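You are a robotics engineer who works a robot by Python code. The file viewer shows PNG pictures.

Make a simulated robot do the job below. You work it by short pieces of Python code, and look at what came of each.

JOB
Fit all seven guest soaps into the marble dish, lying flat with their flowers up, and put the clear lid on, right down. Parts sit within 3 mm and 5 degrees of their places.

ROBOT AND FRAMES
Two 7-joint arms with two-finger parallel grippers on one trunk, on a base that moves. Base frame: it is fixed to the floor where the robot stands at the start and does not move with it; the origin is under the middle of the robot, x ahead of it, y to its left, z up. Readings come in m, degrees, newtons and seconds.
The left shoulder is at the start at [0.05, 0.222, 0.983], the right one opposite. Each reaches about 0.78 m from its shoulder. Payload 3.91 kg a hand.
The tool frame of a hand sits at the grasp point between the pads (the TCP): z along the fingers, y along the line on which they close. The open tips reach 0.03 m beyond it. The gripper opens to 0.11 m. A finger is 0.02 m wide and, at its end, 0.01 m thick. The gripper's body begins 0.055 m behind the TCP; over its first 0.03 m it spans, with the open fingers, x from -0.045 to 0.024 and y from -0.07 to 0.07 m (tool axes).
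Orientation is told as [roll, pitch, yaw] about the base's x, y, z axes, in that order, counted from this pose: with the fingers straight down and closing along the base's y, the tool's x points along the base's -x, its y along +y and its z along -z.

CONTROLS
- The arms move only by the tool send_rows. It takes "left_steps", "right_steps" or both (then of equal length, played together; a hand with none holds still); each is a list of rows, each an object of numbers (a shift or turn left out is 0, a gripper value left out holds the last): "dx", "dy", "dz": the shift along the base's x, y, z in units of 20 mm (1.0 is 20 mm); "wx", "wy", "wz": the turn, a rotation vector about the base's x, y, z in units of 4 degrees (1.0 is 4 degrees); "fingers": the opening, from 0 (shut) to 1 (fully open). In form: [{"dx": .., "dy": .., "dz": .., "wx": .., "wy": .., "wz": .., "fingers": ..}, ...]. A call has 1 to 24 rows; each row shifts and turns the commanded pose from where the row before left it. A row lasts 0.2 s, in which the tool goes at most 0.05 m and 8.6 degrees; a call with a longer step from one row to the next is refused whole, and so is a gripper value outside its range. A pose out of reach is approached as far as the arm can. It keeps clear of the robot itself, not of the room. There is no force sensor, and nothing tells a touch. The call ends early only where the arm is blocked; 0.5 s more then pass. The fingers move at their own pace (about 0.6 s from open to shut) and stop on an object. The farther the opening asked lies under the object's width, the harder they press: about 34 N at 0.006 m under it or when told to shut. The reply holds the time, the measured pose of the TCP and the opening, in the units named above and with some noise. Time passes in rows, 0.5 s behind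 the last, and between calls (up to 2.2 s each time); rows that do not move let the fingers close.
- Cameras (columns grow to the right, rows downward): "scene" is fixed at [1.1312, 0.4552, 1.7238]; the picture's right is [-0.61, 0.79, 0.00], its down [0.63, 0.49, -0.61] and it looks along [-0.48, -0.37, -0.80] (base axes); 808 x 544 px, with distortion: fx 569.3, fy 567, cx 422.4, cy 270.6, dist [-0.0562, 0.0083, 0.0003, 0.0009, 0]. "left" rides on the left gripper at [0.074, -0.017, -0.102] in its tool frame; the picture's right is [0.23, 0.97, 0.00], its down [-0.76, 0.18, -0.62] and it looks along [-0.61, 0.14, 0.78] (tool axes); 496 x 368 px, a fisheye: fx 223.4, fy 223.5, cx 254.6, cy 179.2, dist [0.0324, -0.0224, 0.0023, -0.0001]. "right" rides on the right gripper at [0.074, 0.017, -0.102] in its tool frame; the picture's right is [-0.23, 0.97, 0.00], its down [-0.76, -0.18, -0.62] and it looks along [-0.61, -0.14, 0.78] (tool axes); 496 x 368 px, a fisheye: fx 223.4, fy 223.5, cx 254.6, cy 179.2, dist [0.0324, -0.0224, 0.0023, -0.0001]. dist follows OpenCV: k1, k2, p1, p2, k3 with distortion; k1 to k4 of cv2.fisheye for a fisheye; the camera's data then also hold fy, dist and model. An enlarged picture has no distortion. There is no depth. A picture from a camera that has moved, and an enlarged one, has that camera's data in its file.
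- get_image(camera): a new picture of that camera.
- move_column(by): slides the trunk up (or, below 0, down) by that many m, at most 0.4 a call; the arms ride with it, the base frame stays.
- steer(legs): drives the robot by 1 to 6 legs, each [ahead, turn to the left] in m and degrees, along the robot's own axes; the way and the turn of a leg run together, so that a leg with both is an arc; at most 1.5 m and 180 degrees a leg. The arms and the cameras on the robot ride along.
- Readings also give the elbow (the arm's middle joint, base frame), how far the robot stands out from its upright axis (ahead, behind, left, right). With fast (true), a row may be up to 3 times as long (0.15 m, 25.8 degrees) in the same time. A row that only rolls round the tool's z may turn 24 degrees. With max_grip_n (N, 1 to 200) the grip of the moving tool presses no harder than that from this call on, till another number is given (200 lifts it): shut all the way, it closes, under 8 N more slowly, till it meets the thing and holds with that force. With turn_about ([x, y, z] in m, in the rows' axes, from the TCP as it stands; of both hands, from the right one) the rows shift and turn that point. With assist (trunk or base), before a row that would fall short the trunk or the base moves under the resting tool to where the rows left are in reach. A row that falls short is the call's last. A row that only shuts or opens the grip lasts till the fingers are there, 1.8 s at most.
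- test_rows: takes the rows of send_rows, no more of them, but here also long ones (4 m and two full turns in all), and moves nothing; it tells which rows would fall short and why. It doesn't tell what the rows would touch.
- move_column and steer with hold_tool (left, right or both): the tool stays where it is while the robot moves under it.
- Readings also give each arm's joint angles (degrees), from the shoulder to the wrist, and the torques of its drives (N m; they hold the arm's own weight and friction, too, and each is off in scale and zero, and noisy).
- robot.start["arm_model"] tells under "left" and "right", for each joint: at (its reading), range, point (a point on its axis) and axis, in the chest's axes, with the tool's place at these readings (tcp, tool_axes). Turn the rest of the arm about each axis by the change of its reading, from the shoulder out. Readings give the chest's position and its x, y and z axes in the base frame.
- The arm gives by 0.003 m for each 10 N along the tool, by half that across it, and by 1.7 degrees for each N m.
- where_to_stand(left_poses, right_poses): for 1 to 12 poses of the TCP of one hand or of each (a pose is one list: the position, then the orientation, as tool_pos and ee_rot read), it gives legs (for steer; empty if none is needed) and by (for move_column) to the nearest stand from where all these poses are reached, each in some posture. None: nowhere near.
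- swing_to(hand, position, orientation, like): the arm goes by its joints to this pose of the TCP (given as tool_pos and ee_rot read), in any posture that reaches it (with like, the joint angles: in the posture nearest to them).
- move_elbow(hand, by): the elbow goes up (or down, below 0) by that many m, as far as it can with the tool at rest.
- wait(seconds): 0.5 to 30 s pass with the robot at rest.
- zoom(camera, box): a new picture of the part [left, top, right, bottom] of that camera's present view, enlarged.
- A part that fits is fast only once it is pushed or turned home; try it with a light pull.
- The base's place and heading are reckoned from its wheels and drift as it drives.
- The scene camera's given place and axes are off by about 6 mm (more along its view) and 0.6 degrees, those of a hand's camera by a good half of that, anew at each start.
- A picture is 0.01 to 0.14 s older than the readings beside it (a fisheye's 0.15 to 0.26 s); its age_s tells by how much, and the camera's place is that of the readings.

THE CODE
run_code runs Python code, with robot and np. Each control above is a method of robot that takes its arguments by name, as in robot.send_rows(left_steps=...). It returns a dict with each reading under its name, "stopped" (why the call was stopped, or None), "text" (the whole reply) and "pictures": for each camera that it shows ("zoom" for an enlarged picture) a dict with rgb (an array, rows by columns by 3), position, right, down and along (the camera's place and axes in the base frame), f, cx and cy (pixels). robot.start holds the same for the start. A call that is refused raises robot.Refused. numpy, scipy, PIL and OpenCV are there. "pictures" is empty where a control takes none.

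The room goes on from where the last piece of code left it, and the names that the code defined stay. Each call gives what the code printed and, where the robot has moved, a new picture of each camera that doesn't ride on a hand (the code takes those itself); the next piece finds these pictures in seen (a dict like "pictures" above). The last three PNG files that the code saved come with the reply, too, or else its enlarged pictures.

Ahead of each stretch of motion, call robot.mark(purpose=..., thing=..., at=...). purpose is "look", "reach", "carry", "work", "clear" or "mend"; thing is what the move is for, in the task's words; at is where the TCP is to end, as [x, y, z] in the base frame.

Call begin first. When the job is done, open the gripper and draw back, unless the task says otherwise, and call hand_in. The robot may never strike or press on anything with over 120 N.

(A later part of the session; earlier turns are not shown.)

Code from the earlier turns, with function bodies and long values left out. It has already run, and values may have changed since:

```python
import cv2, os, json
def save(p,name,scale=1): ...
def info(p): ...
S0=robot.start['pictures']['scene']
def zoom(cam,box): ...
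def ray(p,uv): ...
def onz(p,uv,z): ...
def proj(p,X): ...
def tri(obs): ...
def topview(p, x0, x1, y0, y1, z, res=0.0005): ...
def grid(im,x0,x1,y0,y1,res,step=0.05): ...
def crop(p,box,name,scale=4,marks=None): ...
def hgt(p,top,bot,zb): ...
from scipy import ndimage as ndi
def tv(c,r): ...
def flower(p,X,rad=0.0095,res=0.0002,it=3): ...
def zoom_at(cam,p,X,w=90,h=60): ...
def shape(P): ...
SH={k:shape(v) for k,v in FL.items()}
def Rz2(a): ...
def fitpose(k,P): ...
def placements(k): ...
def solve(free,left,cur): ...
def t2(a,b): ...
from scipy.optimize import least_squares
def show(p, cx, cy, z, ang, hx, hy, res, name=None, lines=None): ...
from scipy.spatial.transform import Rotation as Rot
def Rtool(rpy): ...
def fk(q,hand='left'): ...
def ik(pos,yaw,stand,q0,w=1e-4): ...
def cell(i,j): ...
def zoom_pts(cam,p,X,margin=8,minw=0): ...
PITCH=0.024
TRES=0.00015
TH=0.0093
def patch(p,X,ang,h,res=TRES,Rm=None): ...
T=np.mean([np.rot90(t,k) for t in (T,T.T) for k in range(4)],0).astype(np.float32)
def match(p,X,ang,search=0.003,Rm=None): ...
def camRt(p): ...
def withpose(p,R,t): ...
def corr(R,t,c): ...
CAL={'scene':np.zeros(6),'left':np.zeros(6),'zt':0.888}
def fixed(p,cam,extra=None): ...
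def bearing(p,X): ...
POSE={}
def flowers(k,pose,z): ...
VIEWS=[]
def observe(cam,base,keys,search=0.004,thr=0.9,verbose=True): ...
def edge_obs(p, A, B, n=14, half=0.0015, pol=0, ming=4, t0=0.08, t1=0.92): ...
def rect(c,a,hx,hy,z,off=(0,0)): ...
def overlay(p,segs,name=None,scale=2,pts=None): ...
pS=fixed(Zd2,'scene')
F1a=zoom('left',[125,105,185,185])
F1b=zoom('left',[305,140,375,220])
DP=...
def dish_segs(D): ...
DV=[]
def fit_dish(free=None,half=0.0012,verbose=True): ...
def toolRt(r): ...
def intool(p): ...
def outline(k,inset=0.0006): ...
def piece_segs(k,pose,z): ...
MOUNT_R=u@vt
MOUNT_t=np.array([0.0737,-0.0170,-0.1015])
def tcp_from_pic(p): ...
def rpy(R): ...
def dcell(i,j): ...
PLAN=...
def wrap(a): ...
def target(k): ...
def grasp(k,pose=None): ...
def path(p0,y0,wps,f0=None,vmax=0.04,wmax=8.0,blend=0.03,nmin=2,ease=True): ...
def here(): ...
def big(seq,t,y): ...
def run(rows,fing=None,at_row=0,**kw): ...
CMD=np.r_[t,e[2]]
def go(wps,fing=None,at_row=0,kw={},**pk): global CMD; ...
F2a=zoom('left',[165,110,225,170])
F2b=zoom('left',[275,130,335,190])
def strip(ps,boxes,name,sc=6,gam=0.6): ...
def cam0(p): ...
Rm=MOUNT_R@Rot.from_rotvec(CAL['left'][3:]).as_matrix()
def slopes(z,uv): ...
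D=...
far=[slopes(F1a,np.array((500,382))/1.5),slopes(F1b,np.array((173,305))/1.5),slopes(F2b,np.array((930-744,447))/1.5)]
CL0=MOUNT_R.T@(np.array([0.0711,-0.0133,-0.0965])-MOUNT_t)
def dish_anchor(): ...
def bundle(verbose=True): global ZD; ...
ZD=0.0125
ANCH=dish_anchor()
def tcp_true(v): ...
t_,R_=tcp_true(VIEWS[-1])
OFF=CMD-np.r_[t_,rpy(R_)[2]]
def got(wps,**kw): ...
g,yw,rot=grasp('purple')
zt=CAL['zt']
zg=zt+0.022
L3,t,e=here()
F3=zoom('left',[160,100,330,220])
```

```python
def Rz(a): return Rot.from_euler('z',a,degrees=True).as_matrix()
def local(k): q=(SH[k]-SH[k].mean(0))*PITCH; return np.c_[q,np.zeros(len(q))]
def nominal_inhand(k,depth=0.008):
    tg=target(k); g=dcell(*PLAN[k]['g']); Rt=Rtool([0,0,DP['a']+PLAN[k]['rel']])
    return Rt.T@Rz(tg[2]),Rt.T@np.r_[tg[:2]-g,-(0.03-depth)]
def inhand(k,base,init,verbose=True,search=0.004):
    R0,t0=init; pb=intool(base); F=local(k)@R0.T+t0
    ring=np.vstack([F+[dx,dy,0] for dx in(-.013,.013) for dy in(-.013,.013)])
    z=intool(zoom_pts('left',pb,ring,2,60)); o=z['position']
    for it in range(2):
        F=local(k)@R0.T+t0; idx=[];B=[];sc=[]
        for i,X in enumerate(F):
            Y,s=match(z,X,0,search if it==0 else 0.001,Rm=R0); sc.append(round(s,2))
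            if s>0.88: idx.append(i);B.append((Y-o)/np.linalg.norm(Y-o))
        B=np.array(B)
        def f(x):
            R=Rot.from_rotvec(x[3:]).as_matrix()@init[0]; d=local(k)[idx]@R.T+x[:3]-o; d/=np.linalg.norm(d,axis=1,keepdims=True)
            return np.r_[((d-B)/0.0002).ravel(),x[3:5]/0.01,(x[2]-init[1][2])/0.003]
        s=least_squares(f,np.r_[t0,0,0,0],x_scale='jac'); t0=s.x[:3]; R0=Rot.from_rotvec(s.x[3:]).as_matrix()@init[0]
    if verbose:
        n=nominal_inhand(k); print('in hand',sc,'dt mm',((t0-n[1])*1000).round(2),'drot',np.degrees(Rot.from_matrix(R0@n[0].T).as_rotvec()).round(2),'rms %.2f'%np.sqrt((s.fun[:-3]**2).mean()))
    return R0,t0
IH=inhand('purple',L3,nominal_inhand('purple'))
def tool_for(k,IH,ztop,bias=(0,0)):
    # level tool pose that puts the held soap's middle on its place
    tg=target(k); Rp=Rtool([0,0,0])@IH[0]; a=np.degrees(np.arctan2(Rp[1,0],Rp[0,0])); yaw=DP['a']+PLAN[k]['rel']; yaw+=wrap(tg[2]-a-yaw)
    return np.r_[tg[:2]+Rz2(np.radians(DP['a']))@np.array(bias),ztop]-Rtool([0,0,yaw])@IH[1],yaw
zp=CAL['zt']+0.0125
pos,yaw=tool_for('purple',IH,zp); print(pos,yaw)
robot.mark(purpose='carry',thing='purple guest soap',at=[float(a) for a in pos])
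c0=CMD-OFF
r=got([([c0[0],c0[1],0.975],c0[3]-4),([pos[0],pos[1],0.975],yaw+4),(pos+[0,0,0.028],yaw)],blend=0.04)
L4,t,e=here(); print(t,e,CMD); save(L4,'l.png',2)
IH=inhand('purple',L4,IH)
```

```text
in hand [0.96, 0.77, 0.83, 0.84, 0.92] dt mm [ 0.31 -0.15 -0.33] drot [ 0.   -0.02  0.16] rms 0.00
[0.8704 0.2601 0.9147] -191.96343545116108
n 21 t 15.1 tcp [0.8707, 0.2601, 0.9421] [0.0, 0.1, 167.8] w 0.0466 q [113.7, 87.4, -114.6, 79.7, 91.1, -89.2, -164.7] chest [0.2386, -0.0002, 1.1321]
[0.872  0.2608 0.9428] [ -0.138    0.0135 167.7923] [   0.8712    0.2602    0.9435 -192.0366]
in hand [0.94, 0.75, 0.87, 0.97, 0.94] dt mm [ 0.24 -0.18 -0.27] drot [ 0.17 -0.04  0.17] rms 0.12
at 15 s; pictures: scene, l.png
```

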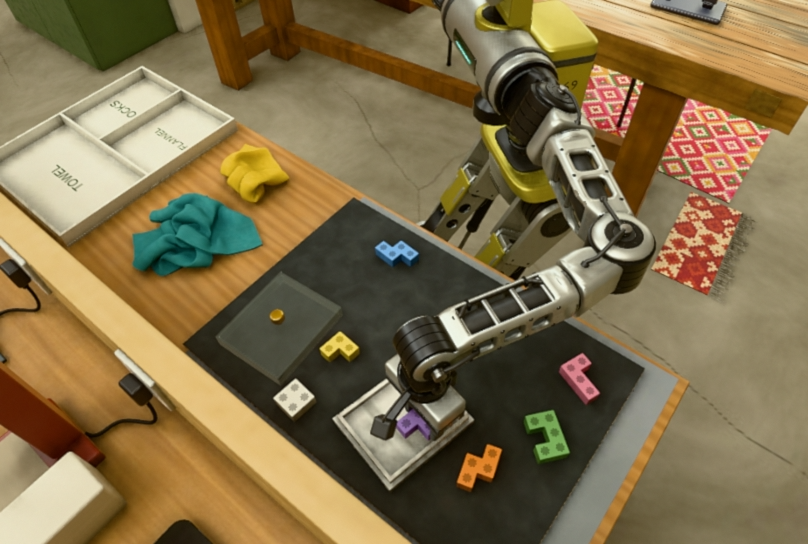

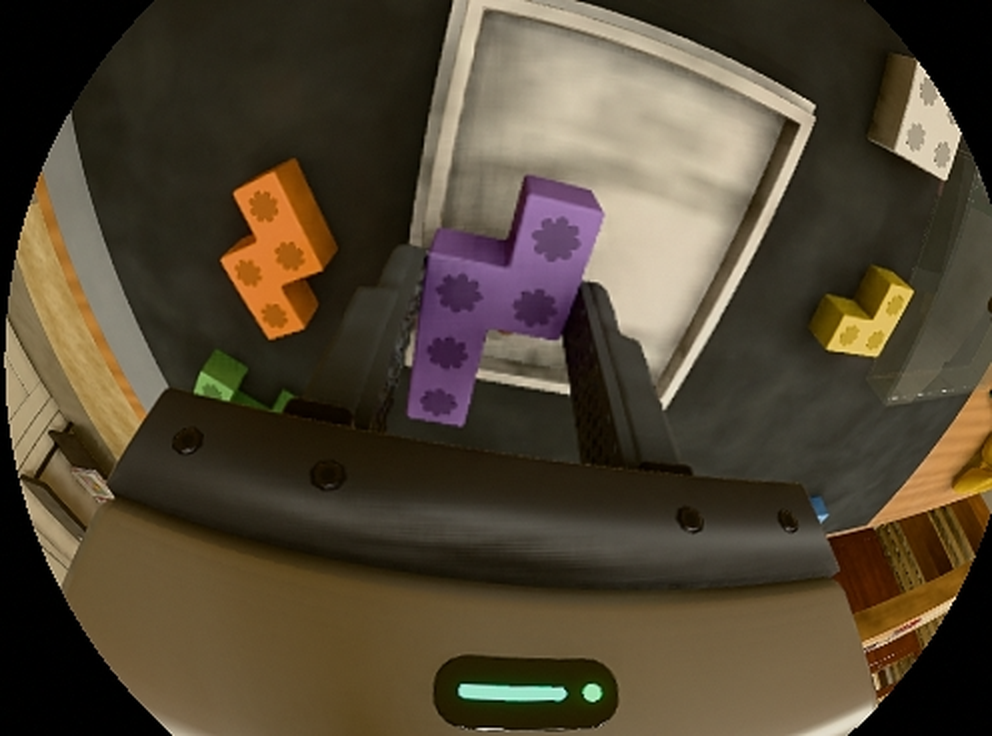

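```python
def bp(g):
    g=np.log(np.maximum(g,3)).astype(np.float32); return ndi.gaussian_filter(g,1.2,mode='nearest')-ndi.gaussian_filter(g,6,mode='nearest')
Tb=bp(T); nT=T.shape[0]//2; rr_=np.hypot(*np.mgrid[-nT:nT+1,-nT:nT+1])*TRES
Tb=(Tb*np.clip((0.0090-rr_)/0.001,0,1)).astype(np.float32); Mk=(rr_<0.009).astype(np.float32)
def match(p,X,ang,search=0.003,Rm=None):
    X=np.array(X,float)
    for it in range(2):
        g,Rm_=patch(p,X,ang,TH+(search if it==0 else 0.0009),Rm=Rm); g=bp(g.mean(2))
        c=cv2.matchTemplate(g,Tb,cv2.TM_CCORR)/np.sqrt(np.maximum(cv2.matchTemplate(g*g,Mk,cv2.TM_CCORR),1e-6)*(Tb**2).sum())
        i,j=np.unravel_index(np.argmax(c),c.shape); n=c.shape[0]//2
        if not(0<i<c.shape[0]-1 and 0<j<c.shape[1]-1): return X,0
        di=0.5*(c[i-1,j]-c[i+1,j])/(c[i-1,j]-2*c[i,j]+c[i+1,j]); dj=0.5*(c[i,j-1]-c[i,j+1])/(c[i,j-1]-2*c[i,j]+c[i,j+1])
        X=X+(i+di-n)*TRES*Rm_[:,0]+(j+dj-n)*TRES*Rm_[:,1]
    return X,float(c[i,j])
def observe(cam,base,keys,search=0.004,thr=0.78,verbose=True,maxang=66):
    ob=[]; pb=fixed(base,cam)
    for k in keys:
        F=flowers(k.split('_')[0],POSE[k],CAL['zt']+(ZD if '_in' in k else 0))
        uv=proj(pb,F); H,W=base['rgb'].shape[:2]
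        ang=np.degrees(np.arccos([bearing(pb,X)[2] for X in F]))
        ok=(uv[:,0]>5)&(uv[:,0]<W-5)&(uv[:,1]>5)&(uv[:,1]<H-5)&(ang<maxang)
        if not ok.any(): continue
        ring=np.vstack([F[ok]+[dx,dy,0] for dx in(-.014,.014) for dy in(-.014,.014)])
        z=fixed(zoom_pts(cam,pb,ring,2,60),cam); sc=[]
        for i,X in enumerate(F):
            if not ok[i]: continue
            Y,s=match(z,X,POSE[k][2],search); sc.append((round(s,2),((Y-X)[:2]*1000).round(1).tolist()) if s>0.6 else '-')
            if s>thr: ob.append((k,i,bearing(z,Y)))
        if verbose: print(k,sc)
    return dict(cam=cam,Rt=camRt(base),obs=ob)
IH=inhand('purple',L4,IH)
v4=observe('left',L4,['orange','yellow','white','green'],search=0.005); VIEWS.append(v4); bundle(); print(v4['e'])
p4=fixed(L4,'left',v4['e'])
Z4=zoom('left',[200,0,410,210]); Z4b=zoom('left',[200,0,310,110]);Z4c=zoom('left',[310,20,420,130])
segs=sum(dish_segs(DP).values(),[])
_=overlay(fixed(Z4,'left',v4['e']),segs,'o1.png',3)
```

```text
in hand [0.96, 0.93, 0.96, 0.92, 0.88] dt mm [ 0.31 -0.23 -0.3 ] drot [0.21 0.06 0.13] rms 0.15
orange [(0.93, [2.1, 0.6]), (0.93, [2.1, 0.7]), (0.89, [2.2, 0.8]), (0.89, [2.2, 0.8])]
yellow [(0.75, [1.0, 1.5]), (0.72, [0.9, 1.6]), (0.71, [0.8, 1.4])]
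white [(0.67, [0.7, 0.4]), (0.63, [0.6, 0.5]), (0.65, [0.7, 0.7]), (0.65, [0.8, 0.6])]
green ['-', '-', '-', '-', '-']
scene [0.6 5.2 0.6] [-0.3   0.2   0.15] left [ 3.2 -0.4  6.1] [-0.13  0.15  0.09] zt 0.8804 zd 0.0125
rms [0.25, 0.33, 0.29, 0.16]
[ 0.0003  0.0004  0.0002 -0.0005  0.0021 -0.0014]
at 15 s; pictures: o1.png
```

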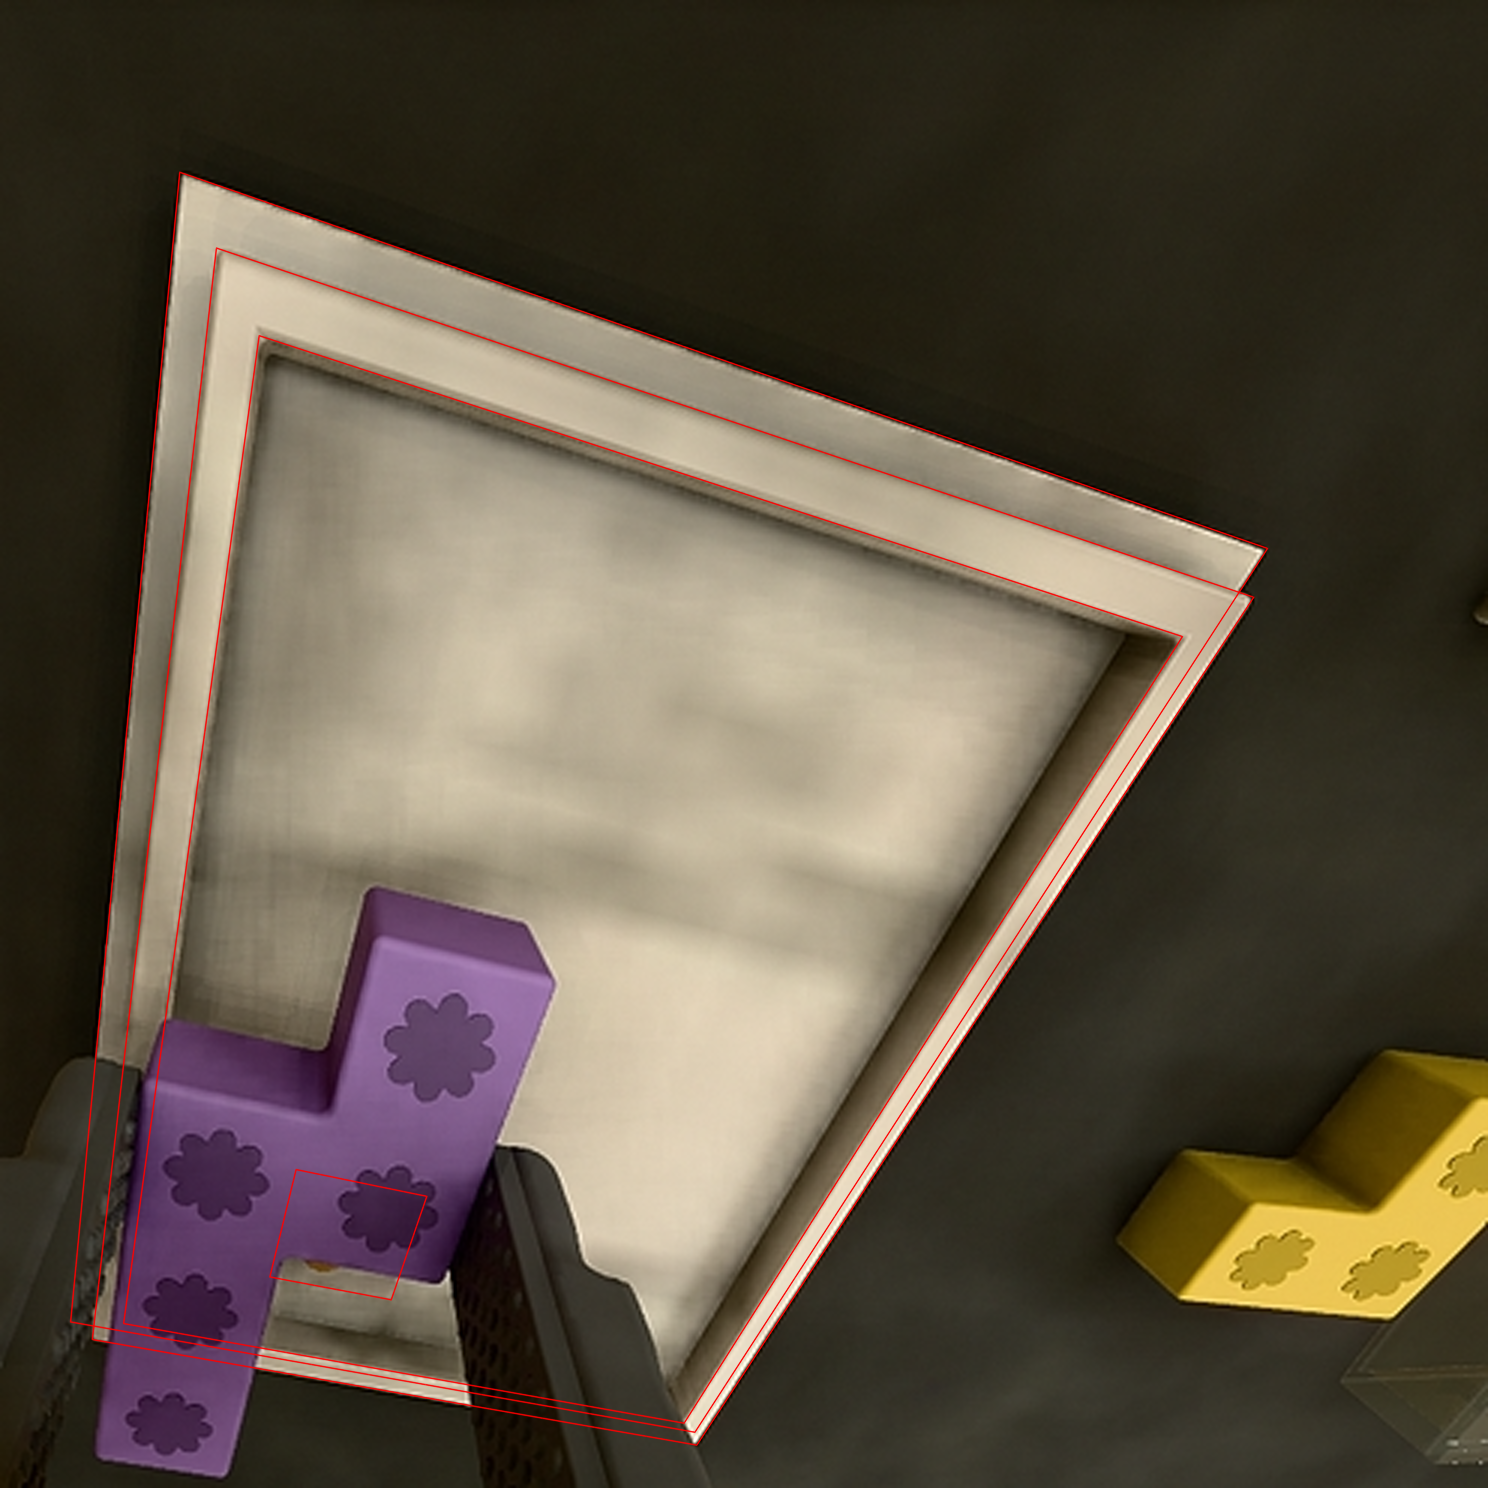

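```python
VIEWS.pop(); v4=observe('left',L4,['orange','yellow','white'],search=0.004,thr=0.6,verbose=False); VIEWS.append(v4); bundle(); print(v4['e'])
DV.append((Z4,'left',v4,[('in',0),('out',0),('in',1),('out',1),('slab',1)]))
DV.append((Z4b,'left',v4,[('in',1),('out',1),('slab',1),('slab',2),('out',2),('in',2)]))
DV.append((Z4c,'left',v4,[('in',0),('out',0),('in',1),('out',1),('slab',1)]))
fit_dish(); ANCH=dish_anchor()
def report(k,v,IH):
    t_,R_=tcp_true(v); Rp=R_@IH[0]; tp=t_+R_@IH[1]; tg=target(k); Rd=Rz(DP['a'])
    F=local(k)@Rp.T+tp; Ft=flowers(k,tg,CAL['zt']+ZD)
    print('tcp',t_,rpy(R_),'\nsoap off (i,j,z) mm',(Rd.T@(tp-np.r_[tg[:2],CAL['zt']+ZD])*1000).round(2),'rot',np.degrees(Rot.from_matrix(Rd.T@Rp@Rz(tg[2]).T@Rd).as_rotvec()).round(2))
    return F,Rp,t_,R_
F,Rp,t_,R_=report('purple',v4,IH)
zs=fixed(zoom_pts('scene',fixed(S0,'scene'),F,20,60),'scene')
for X in F:
    Y,s=match(zs,X,0,0.002,Rm=Rp); print(round(s,2),(Rz(DP['a']).T@(Y-X)*1000).round(2))
_=overlay(zs,sum(dish_segs(DP).values(),[]),'o1.png',1,pts=F)
```

```text
scene [0.4 5.2 0.7] [-0.3   0.21  0.13] left [ 3.2 -0.4  6.1] [-0.16  0.17  0.07] zt 0.8805 zd 0.0125
rms [0.26, 0.35, 0.3, 0.49]
[ 0.0002  0.0003  0.0001 -0.0012  0.0026 -0.0018]
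{'x': 0.87569, 'y': 0.22224, 'a': -12.20891, 'zf': -0.00897, 'zr': 0.00261, 'zp': 0.01264, 'ix': 0.07251, 'iy': 0.06049, 'ox': 0.078, 'oy': 0.06612, 'sx': 0.08427, 'sy': 0.07232, 'ph': 0.01132}
0 {'in0': 0.06, 'in1': -0.07, 'in2': -0.1, 'in3': -0.03, 'out1': 0.02, 'out2': -0.06, 'slab1': -0.02, 'slab2': -0.06, 'slab3': 0.12, 'post0': 0.12, 'post1': -0.0, 'post2': -0.1, 'post3': 0.03}
1 {'in2': 0.06, 'in3': 0.01, 'out2': 0.1, 'slab2': 0.01, 'slab3': 0.04, 'post0': -0.06, 'post1': 0.0, 'post2': 0.04, 'post3': 0.03}
2 {'in1': -0.07, 'in2': 0.12, 'out1': -0.01, 'out2': 0.15, 'slab1': -0.05, 'slab2': 0.11}
3 {'in0': -0.17, 'in3': -0.05, 'slab3': 0.02, 'post0': -0.16, 'post3': -0.06}
4 {'in0': -0.1, 'in1': -0.07, 'out1': 0.01, 'slab1': -0.04}
5 {'in0': 0.12, 'in1': 0.1, 'in2': -0.02, 'in3': -0.05, 'out0': 0.06, 'out1': 0.15, 'out2': 0.14, 'out3': 0.01, 'slab0': 0.06, 'slab3': 0.02, 'post0': 0.24, 'post1': 0.11, 'post2': 0.06, 'post3': -0.19}
6 {'in0': -0.11, 'out0': -0.15, 'in1': 0.12, 'out1': -0.18, 'slab1': -0.03}
7 {'in1': 0.08, 'out1': -0.26, 'slab1': -0.05, 'slab2': -0.09, 'out2': -0.2, 'in2': 0.01}
8 {'in0': 0.3, 'out0': -0.04, 'in1': 0.15, 'out1': -0.08, 'slab1': -0.05}
tcp [0.8716 0.2602 0.943 ] [ -0.0725  -0.0414 167.9689] 
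soap off (i,j,z) mm [ 0.29  0.52 28.24] rot [ 0.28 -0.02  0.05]
0.98 [0.14 0.05 0.  ]
0.3 [0.12 0.15 0.  ]
0.3 [0.18 0.15 0.  ]
0.19 [1.68 1.03 0.01]
0.12 [-1.34  1.    0.  ]
at 15 s; pictures: o1.png
```

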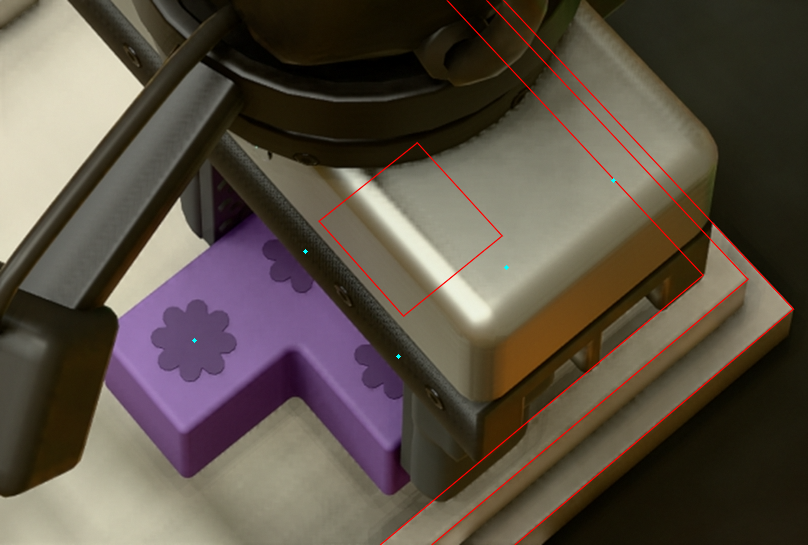

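```python
def lower(k,v,IH,bias=(0,0),above=0.0004,first=0.004):
    global OFF
    t_,R_=tcp_true(v); OFF=CMD-np.r_[t_,CMD[3]+wrap(rpy(R_)[2]-CMD[3])]
    Rp=R_@IH[0]; tp=t_+R_@IH[1]; tg=target(k); Rd=Rz(DP['a'])
    dyaw=wrap(tg[2]-np.degrees(np.arctan2(Rp[1,0],Rp[0,0])))
    want=np.r_[tg[:2],CAL['zt']+ZD+above]+Rd@np.r_[bias,0]
    d=want-(t_+Rz(dyaw)@(tp-t_)); print('shift mm',(d*1000).round(2),'yaw',round(dyaw,2))
    rows=[dict(dx=d[0]/0.02,dy=d[1]/0.02,dz=-first/0.02,wz=dyaw/4)]
    rest=d[2]+first; w=np.array([1,1.2,1.2,0.9,0.5]) if rest<-0.015 else np.array([1,1,0.6]); w=w/w.sum()
    rows+=[dict(dz=rest*a/0.02) for a in w]
    CMD[:]=CMD+np.r_[d,dyaw]
    return run([{k_:float(x) for k_,x in r.items()} for r in rows])
r=lower('purple',v4,IH,bias=(-0.0001,0.0001),first=0.002)
L5,t,e=here(); save(L5,'l.png',2)
IH2=inhand('purple',L5,IH)
v5=observe('left',L5,['orange','yellow','white'],thr=0.6); VIEWS.append(v5); bundle()
F,Rp,t_,R_=report('purple',v5,IH2)
```

```text
shift mm [ -0.47  -0.34 -27.84] yaw -0.05
n 6 t 16.6 tcp [0.87, 0.2581, 0.9156] [0.0, 0.1, 167.8] w 0.0466 q [110.1, 87.1, -116.2, 79.7, 92.0, -84.2, -164.5] chest [0.2385, -0.0002, 1.1321]
in hand [0.96, 0.94, 0.96, 0.92, 0.88] dt mm [ 0.14  0.05 -0.38] drot [0.16 0.01 0.11] rms 0.17
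orange [(0.91, [-0.5, 0.2]), (0.9, [-0.5, 0.2]), (0.86, [-0.5, 0.1]), (0.85, [-0.5, 0.1])]
yellow [(0.66, [-0.7, -0.4]), (0.63, [-0.8, -0.6]), (0.62, [-0.7, -0.6])]
white [(0.66, [-0.2, -0.6]), (0.71, [-0.3, -0.4])]
scene [1.  5.1 0.7] [-0.29  0.19  0.09] left [ 3.2 -0.4  6.1] [-0.17  0.16  0.01] zt 0.8806 zd 0.0125
rms [0.3, 0.36, 0.3, 0.44, 0.34]
tcp [0.8709 0.2595 0.9164] [ -0.1034   0.0801 167.8184] 
soap off (i,j,z) mm [-0.02 -0.74  1.65] rot [ 0.27 -0.09 -0.14]
at 17 s; pictures: scene, l.png
```

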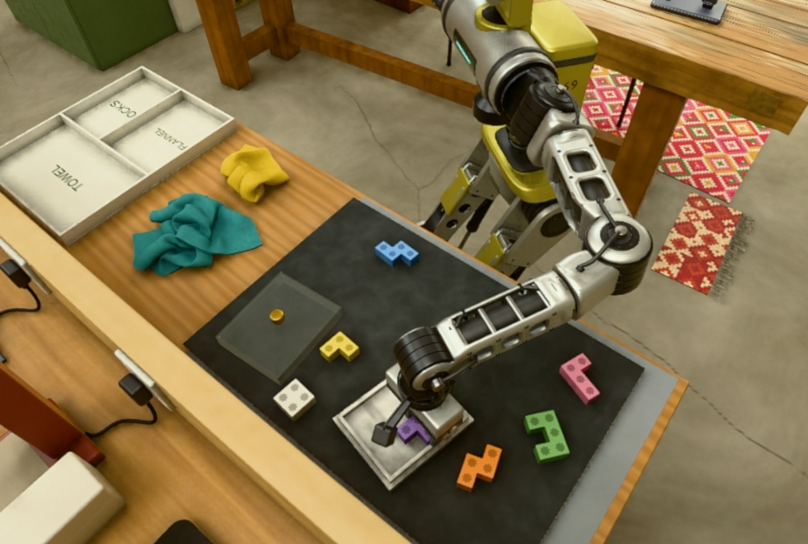

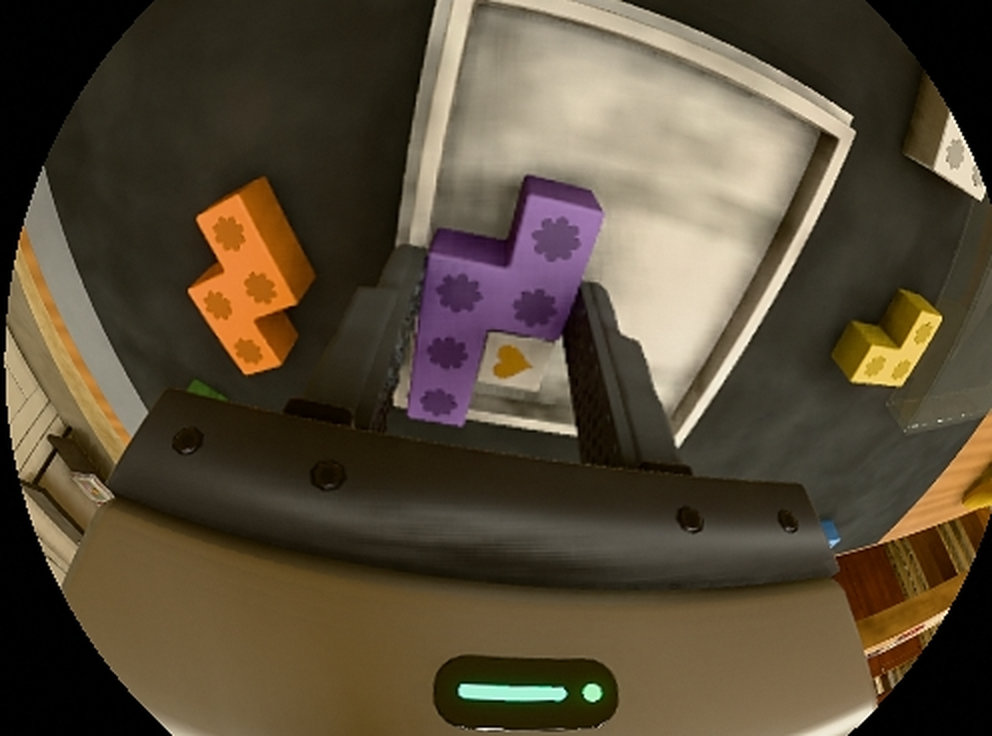

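```python
def scene_check(F,Rp,name='o1.png',extra=[]):
    zs=fixed(zoom('scene',[330,352,480,494]),'scene')
    for X in F:
        Y,s=match(zs,X,0,0.002,Rm=Rp)
        if s>0.6: print('scene flower',round(s,2),(Rz(DP['a']).T@(Y-X)*1000).round(2))
    S=dish_segs(DP); Rd=Rz(DP['a']); out={}
    for g,e in [('slab',1),('slab',2),('slab',3),('in',0),('in',1),('in',2),('in',3)]:
        A,B=S[g][e]; P=edge_obs(zs,A,B,n=20,half=0.0012)
        if len(P)>3:
            P=np.array([zs['position']+(X-zs['position'])*(A[2]-zs['position'][2])/(X[2]-zs['position'][2]) for X in P])
            out[g+str(e)]=round(float(np.median(((P-A)@Rd)[:,1-e%2])*1000),2)
    print('dish edges mm',out)
    overlay(zs,sum(S.values(),[])+extra,name,2,pts=F); return zs
zs=scene_check(F,Rp)
Z5=zoom('left',[190,80,320,220]); _=overlay(fixed(Z5,'left',v5['e']),sum(dish_segs(DP).values(),[]),'o2.png',2)
```

```text
scene flower 0.95 [0.39 0.07 0.  ]
dish edges mm {'slab1': -0.0, 'slab2': -0.06, 'slab3': -0.18, 'in0': -0.08, 'in1': -0.04, 'in2': -0.05, 'in3': 0.05}
at 17 s; pictures: o1.png, o2.png
```

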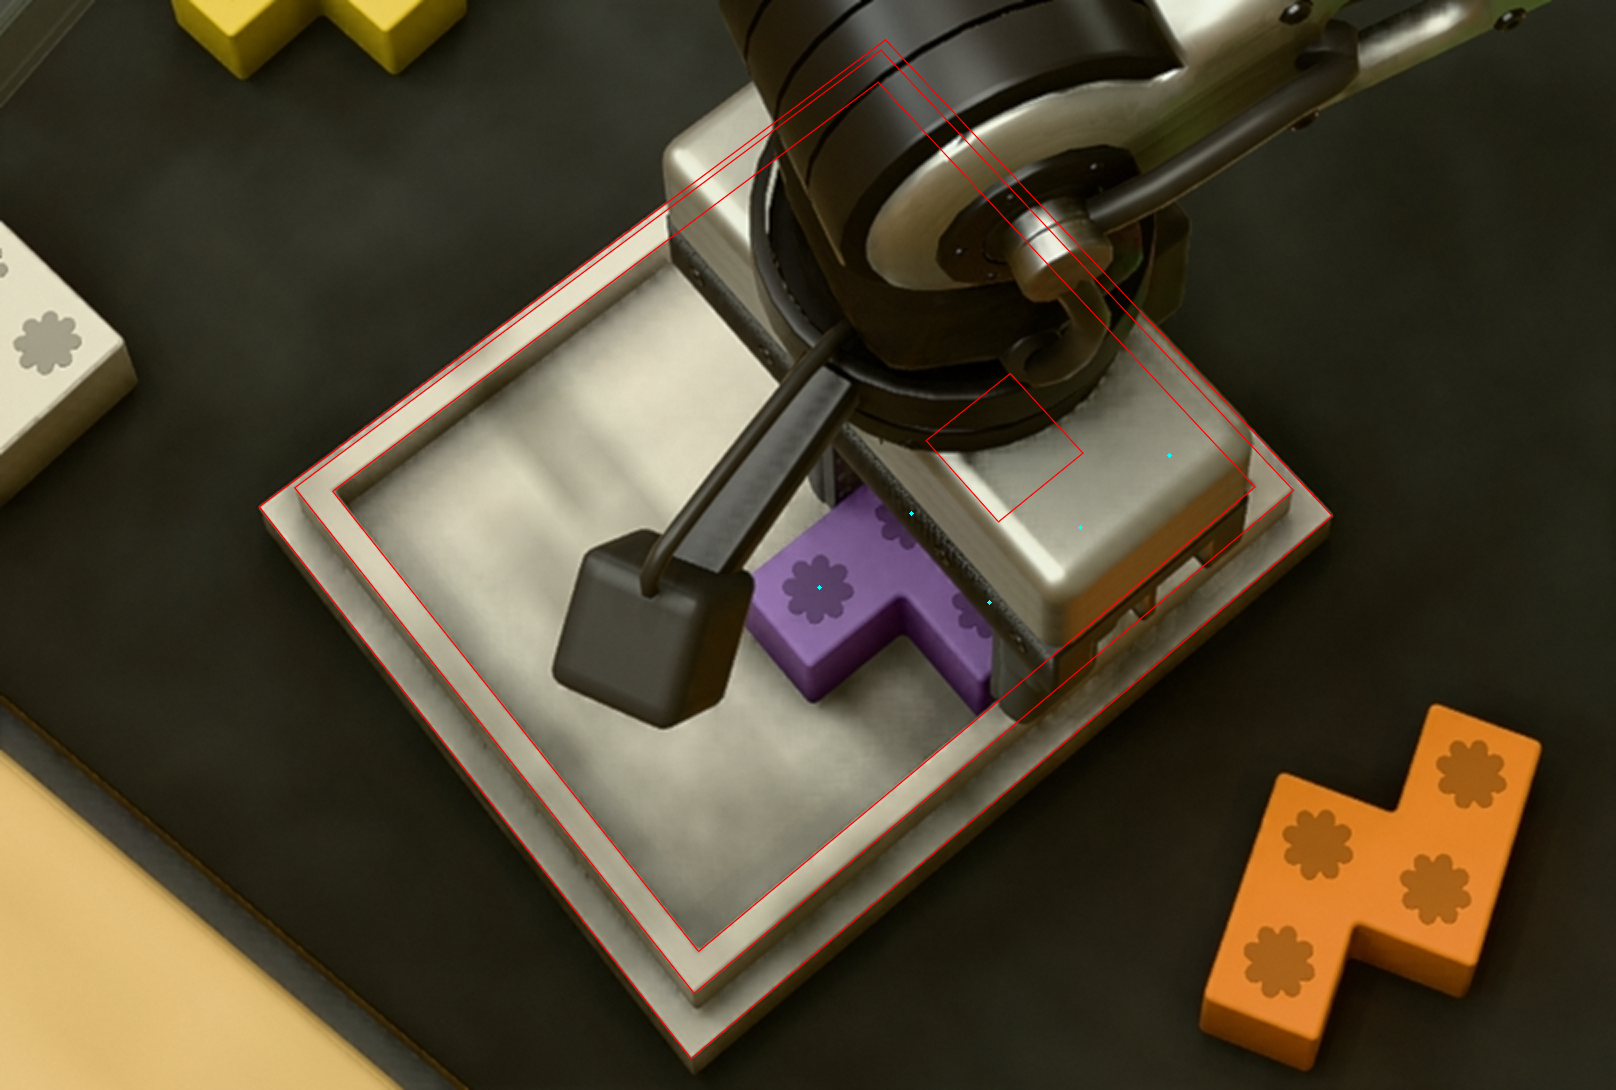

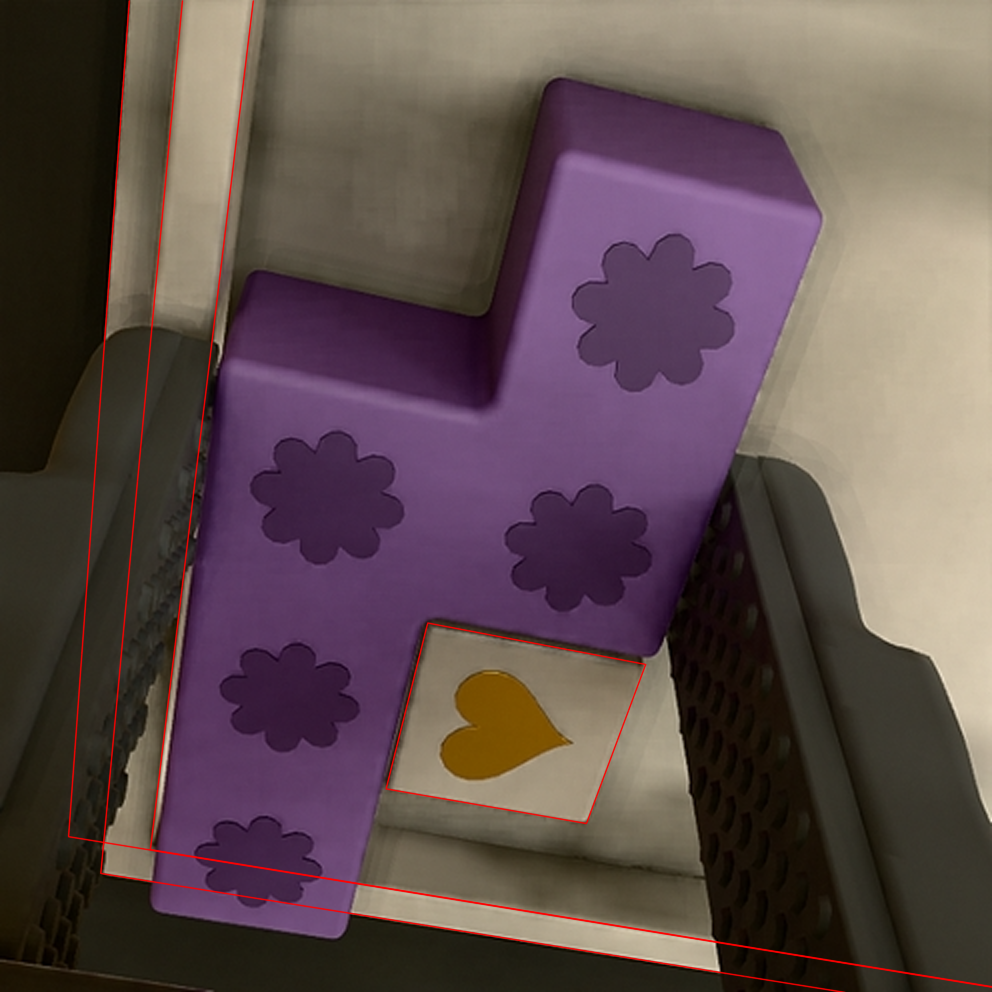

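```python
L6,t,e=here(); print(t,e,L6['age_s'],L5['age_s'],L5['position'],L6['position'])
IH2=inhand('purple',L6,IH)
v6=observe('left',L6,['orange','yellow','white'],thr=0.6); VIEWS.append(v6); bundle()
F,Rp,t_,R_=report('purple',v6,IH2)
```

```text
[0.8707 0.2597 0.9164] [ -0.0157   0.129  167.8564] 0.197 0.197 [0.9461 0.2608 1.0181] [0.9461 0.2608 1.0181]
in hand [0.96, 0.94, 0.96, 0.92, 0.88] dt mm [ 0.12  0.03 -0.4 ] drot [ 0.2  -0.02  0.08] rms 0.19
orange [(0.9, [-0.2, 0.0]), (0.9, [-0.2, 0.0]), (0.86, [-0.2, -0.0]), (0.85, [-0.2, -0.1])]
yellow [(0.66, [-0.4, -0.4]), (0.64, [-0.4, -0.5]), (0.63, [-0.4, -0.6])]
white [(0.67, [-0.0, -0.5]), (0.71, [-0.1, -0.4])]
scene [1.1 5.1 0.7] [-0.29  0.18  0.07] left [ 3.2 -0.4  6.1] [-0.18  0.15 -0.01] zt 0.8806 zd 0.0125
rms [0.33, 0.36, 0.31, 0.41, 0.29, 0.28]
tcp [0.8708 0.2596 0.9164] [ -0.0833   0.0904 167.8285] 
soap off (i,j,z) mm [-0.04 -0.74  1.65] rot [ 0.28 -0.07 -0.11]
at 17 s; pictures: 110_zoom.png, 111_zoom.png, 112_zoom.png
```

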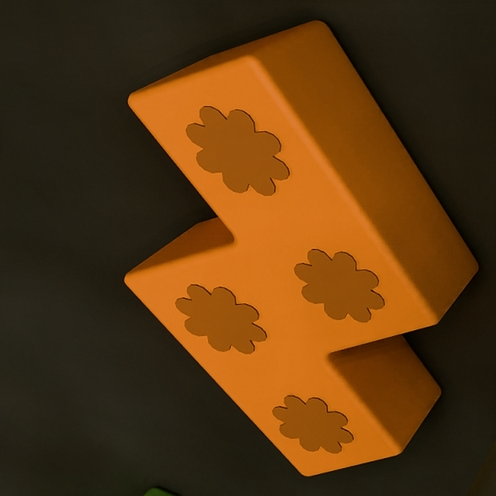

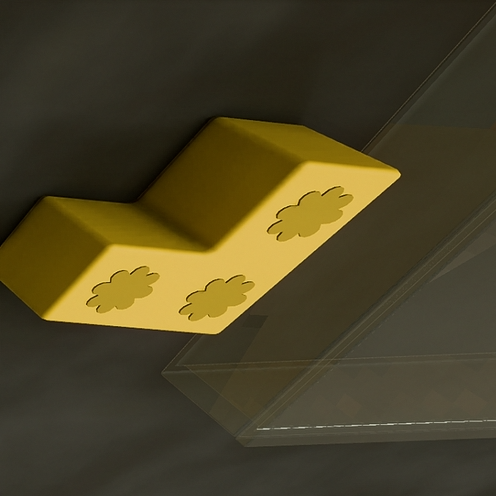

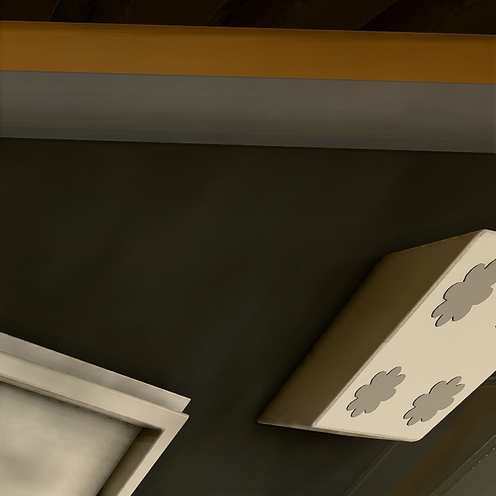

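```python
VIEWS.pop(); VIEWS.pop()
def nudge(di=0,dj=0,dz=0,dyaw=0,extra=1):
    d=Rz(DP['a'])@np.array([di,dj,dz])/1000; CMD[:]=CMD+np.r_[d,dyaw]
    return run([dict(dx=float(d[0]/0.02),dy=float(d[1]/0.02),dz=float(d[2]/0.02),wz=float(dyaw/4))]+[{}]*extra)
def measure(k,IH,refs,add=True,**kw):
    L,t,e=here(); save(L,'l.png',2)
    IH2=inhand(k,L,IH); v=observe('left',L,refs,thr=0.6,verbose=False); VIEWS.append(v); bundle(False)
    print('refs',len(v['obs']),'e',(v['e']*1000).round(1))
    F,Rp,t_,R_=report(k,v,IH2); return L,v,IH2,F,Rp
r=nudge(-0.1,0.9,-0.9)
L,v,IH2,F,Rp=measure('purple',IH,['orange','yellow','white']); zs=scene_check(F,Rp)
```

```text
n 2 t 17.1 tcp [0.8698, 0.2579, 0.9162] [0.1, 0.1, 167.9] w 0.0466 q [110.0, 87.2, -116.1, 79.4, 92.3, -84.1, -164.8] chest [0.2383, -0.0004, 1.1321]
in hand [0.96, 0.94, 0.96, 0.92, 0.87] dt mm [ 0.11  0.01 -0.46] drot [0.16 0.02 0.03] rms 0.06
refs 7 e [ 1.  -0.5  1.1  0.3 -3.9 -0.5]
tcp [0.8711 0.2599 0.9157] [  0.0011   0.0877 167.841 ] 
soap off (i,j,z) mm [-0.05 -0.55  0.76] rot [ 0.16 -0.11 -0.04]
scene flower 0.96 [-0.05 -0.01 -0.  ]
dish edges mm {'slab1': -0.0, 'slab2': -0.07, 'slab3': -0.7, 'in0': -0.09, 'in1': -0.04, 'in2': -0.09, 'in3': 0.53}
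at 17 s; pictures: scene, l.png, o1.png
```

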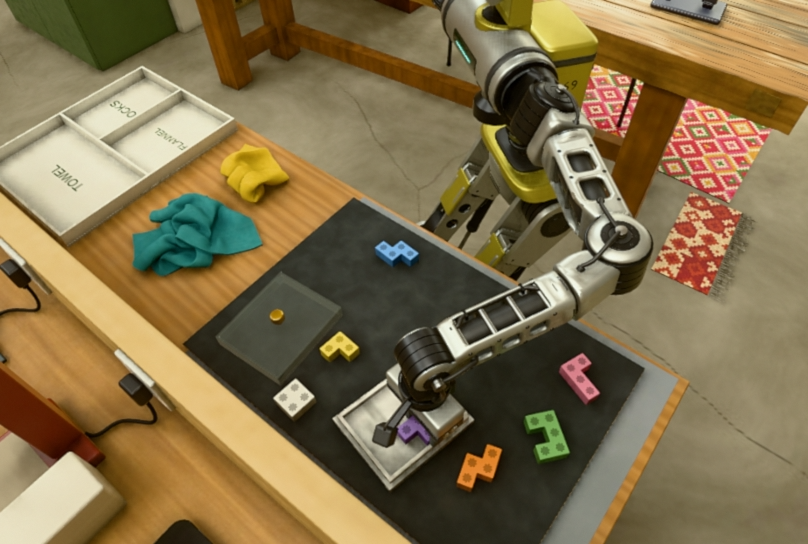

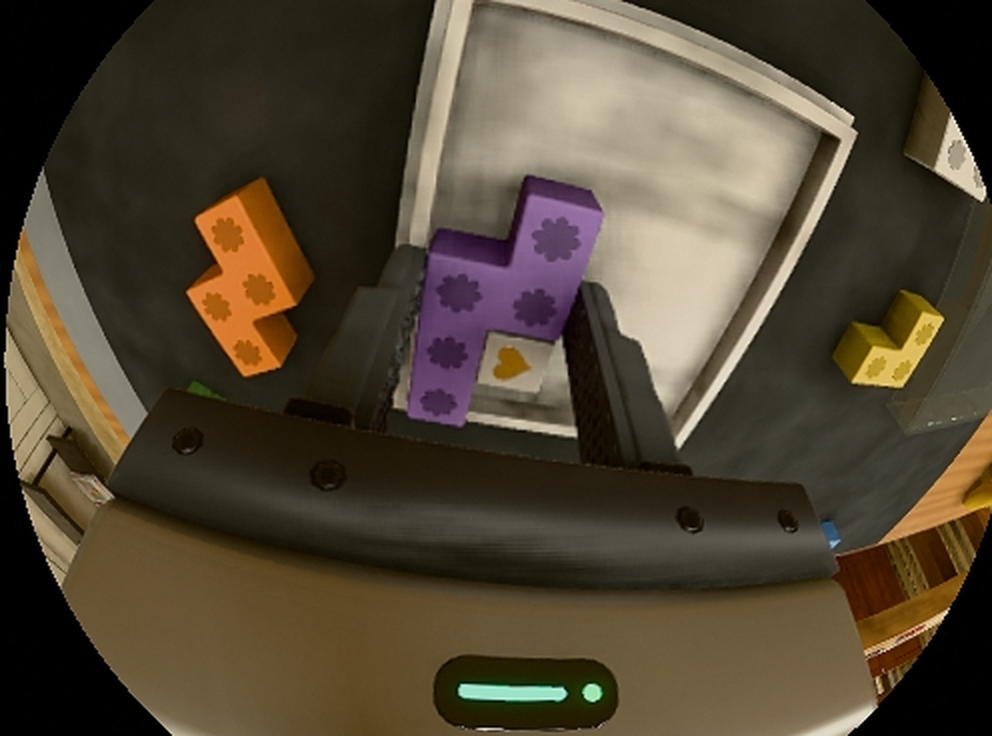

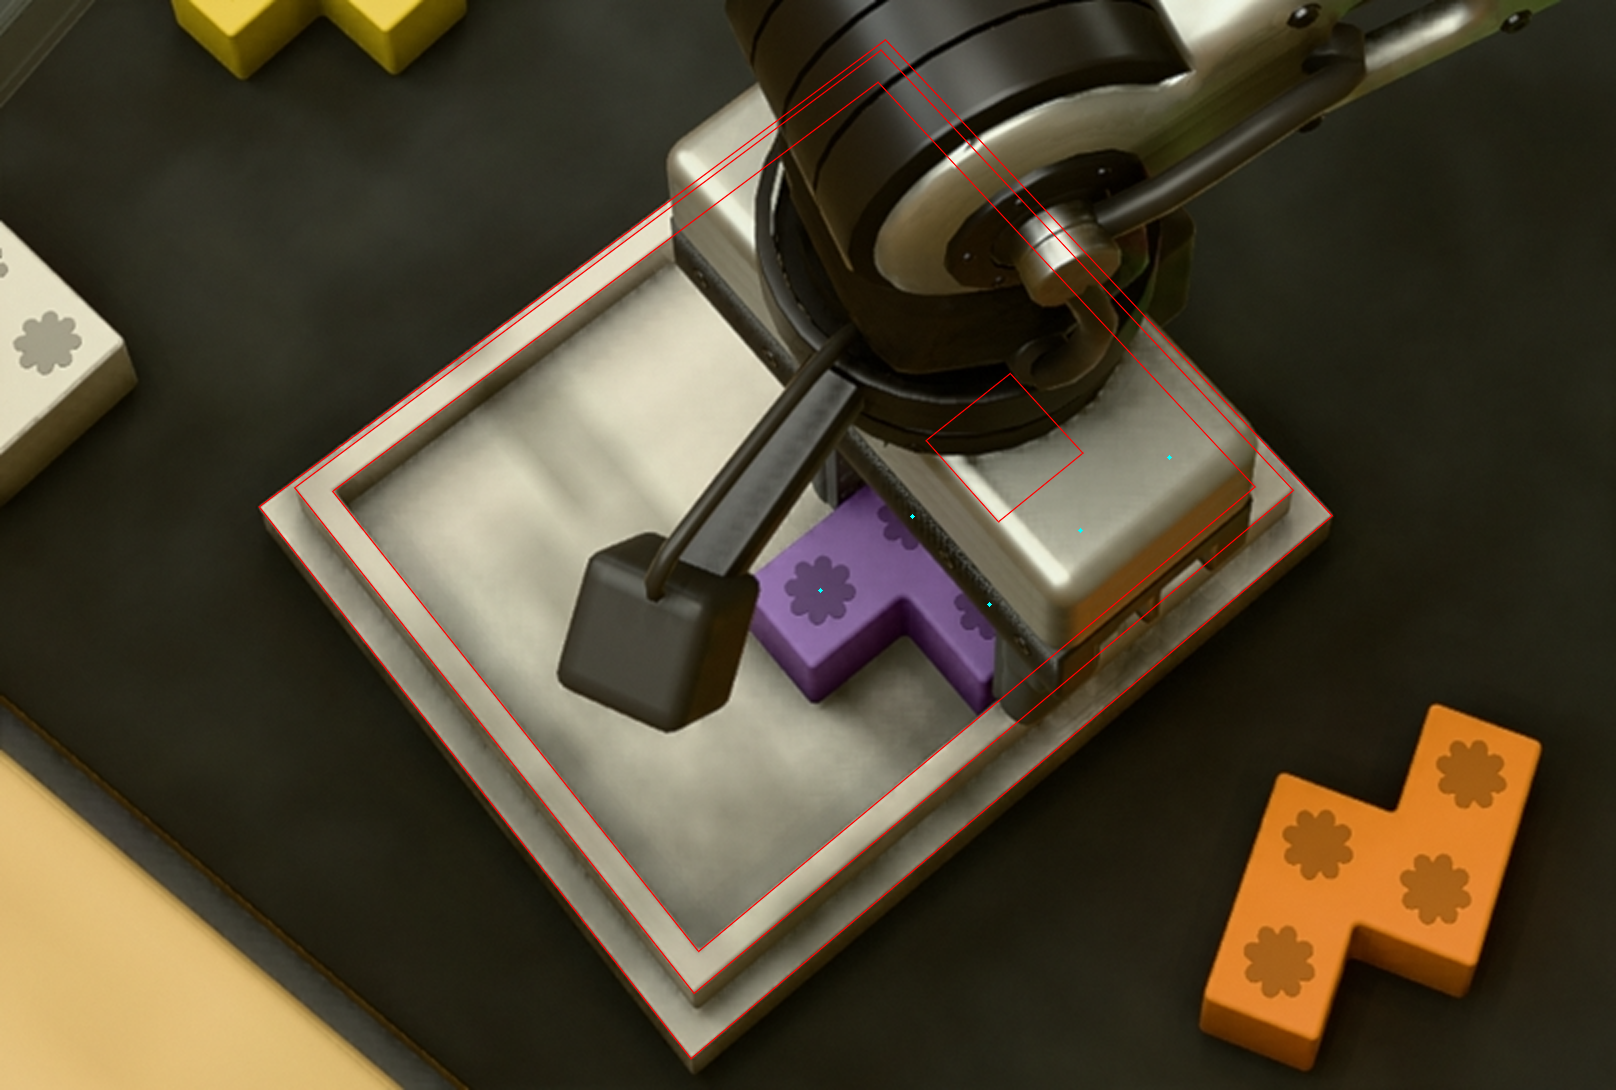

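```python
ZD=0.013
d=Rz(DP['a'])@np.array([0,0.8,0.1])/1000; CMD[:3]+=d
r=run([dict(dx=float(d[0]/0.02),dy=float(d[1]/0.02),dz=float(d[2]/0.02)),{}])
c0=CMD-OFF
robot.mark(purpose='clear',thing='purple guest soap',at=[float(c0[0]),float(c0[1]),0.95])
r=run([{}],fing=0.055)
def to_hover(k,op,zh=0.05,ztr=0.955,yaw_shift=0,at_row=3,dxy=(0,0)):
    g,yw,rot=grasp(k); yw+=yaw_shift; c0=CMD-OFF; zt=CAL['zt']; g=g+dxy
    robot.mark(purpose='reach',thing=k+' guest soap',at=[float(g[0]),float(g[1]),float(zt+0.022)])
    tw=[([c0[0],c0[1],ztr],c0[3]),([*g,ztr],yw),([*g,zt+zh],yw)]
    rows=path(CMD[:3],CMD[3],[(np.array(p,float)+OFF[:3],y+OFF[3],None) for p,y in tw],blend=0.018)
    CMD[:]=np.r_[tw[-1][0],tw[-1][1]]+OFF
    return run(rows+[{}],op,at_row)
print(grasp('pink'),CMD)
r=to_hover('pink',0.036)
def look(refs):
    global OFF
    L,t,e=here(); save(L,'l.png',2); v=observe('left',L,refs,thr=0.6); VIEWS.append(v); bundle()
    t_,R_=tcp_true(v); OFF=CMD-np.r_[t_,CMD[3]+wrap(rpy(R_)[2]-CMD[3])]; print('true',t_,rpy(R_),'OFF',OFF); return L,v
def placed(k,keys=None):
    # measure soaps in the dish with the scene camera
    zs=fixed(zoom('scene',[330,352,480,494]),'scene'); ob=[]
    for kk in keys or [k]:
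        tg=target(kk); F=flowers(kk,POSE.get(kk+'_in',tg),CAL['zt']+ZD); Y=[];I=[]
        for i,X in enumerate(F):
            y,s=match(zs,X,tg[2],0.003)
            if s>0.85: Y.append(y);I.append(i)
        if len(I)<2: print(kk,'not seen',I); continue
        Ft=flowers(kk,tg,CAL['zt']+ZD); D=(np.array(Y)-Ft[I])@Rz(DP['a'])*1000
        print(kk,'off (i,j) mm',{tuple(PLAN[kk]['cells'][i]):d[:2].round(2).tolist() for i,d in zip(I,D)})
        if kk==k:
            POSE[k+'_in']=tg.copy(); ob=[(k+'_in',i,bearing(zs,y)) for i,y in zip(I,Y)]
    if ob: VIEWS.append(dict(cam='scene',Rt=camRt(S0),obs=ob))
    save(zs,'s.png'); return zs
zs=placed('purple')
L,v=look(['pink','green','orange','blue','purple_in'])
```

```text
n 2 t 17.7 tcp [0.8715, 0.2612, 0.9153] [0.1, 0.1, 167.9] w 0.0466 q [110.0, 87.2, -116.1, 79.3, 92.3, -84.1, -164.9] chest [0.2383, -0.0004, 1.1321]
n 1 t 18.3 tcp [0.8707, 0.2619, 0.9151] [0.1, 0.0, 167.9] w 0.0548 q [109.9, 87.2, -116.2, 79.1, 92.3, -83.9, -165.1] chest [0.2384, -0.0002, 1.1321]
(array([0.6497, 0.4101]), np.float64(-111.36200558668452), np.float64(99.21434008724066)) [   0.871     0.2615    0.9148 -192.0863]
n 14 t 21.3 tcp [0.6487, 0.4077, 0.933] [0.2, 0.1, -111.6] w 0.0361 q [94.9, 138.1, -91.8, 114.3, 87.2, -92.7, -99.9] chest [0.2388, -0.0004, 1.1274]
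purple off (i,j) mm {(3, 3): [-0.29, 0.31], (2, 3): [-0.31, 0.34], (2, 4): [-0.26, 0.35], (1, 4): [-0.27, 0.38], (0, 4): [-0.27, 0.42]}
pink [(0.92, [1.2, -1.2]), (0.91, [1.4, -0.6]), (0.89, [1.6, -0.1]), '-']
green [(0.76, [-2.0, -1.2]), (0.81, [-1.5, -1.6]), (0.82, [-1.2, -1.1]), (0.84, [-0.8, -0.6]), (0.8, [-1.3, -0.3])]
orange ['-', (0.7, [-4.0, 0.5]), (0.7, [-3.8, -0.0]), (0.71, [-3.3, 0.2])]
blue ['-', '-', '-', '-']
purple_in ['-', '-', '-', '-', '-']
scene [0.4 5.4 0.6] [-0.3   0.22  0.15] left [ 3.3 -0.5  6. ] [-0.16  0.09  0.05] zt 0.8805 zd 0.0131
rms [0.29, 0.34, 0.3, 0.48, 0.27, 0.1, 0.16]
true [0.6496 0.4089 0.9362] [   0.0923    0.0554 -111.5389] OFF [-0.0003  0.0011 -0.0047  0.1714]
at 21 s; pictures: scene, s.png, l.png
```

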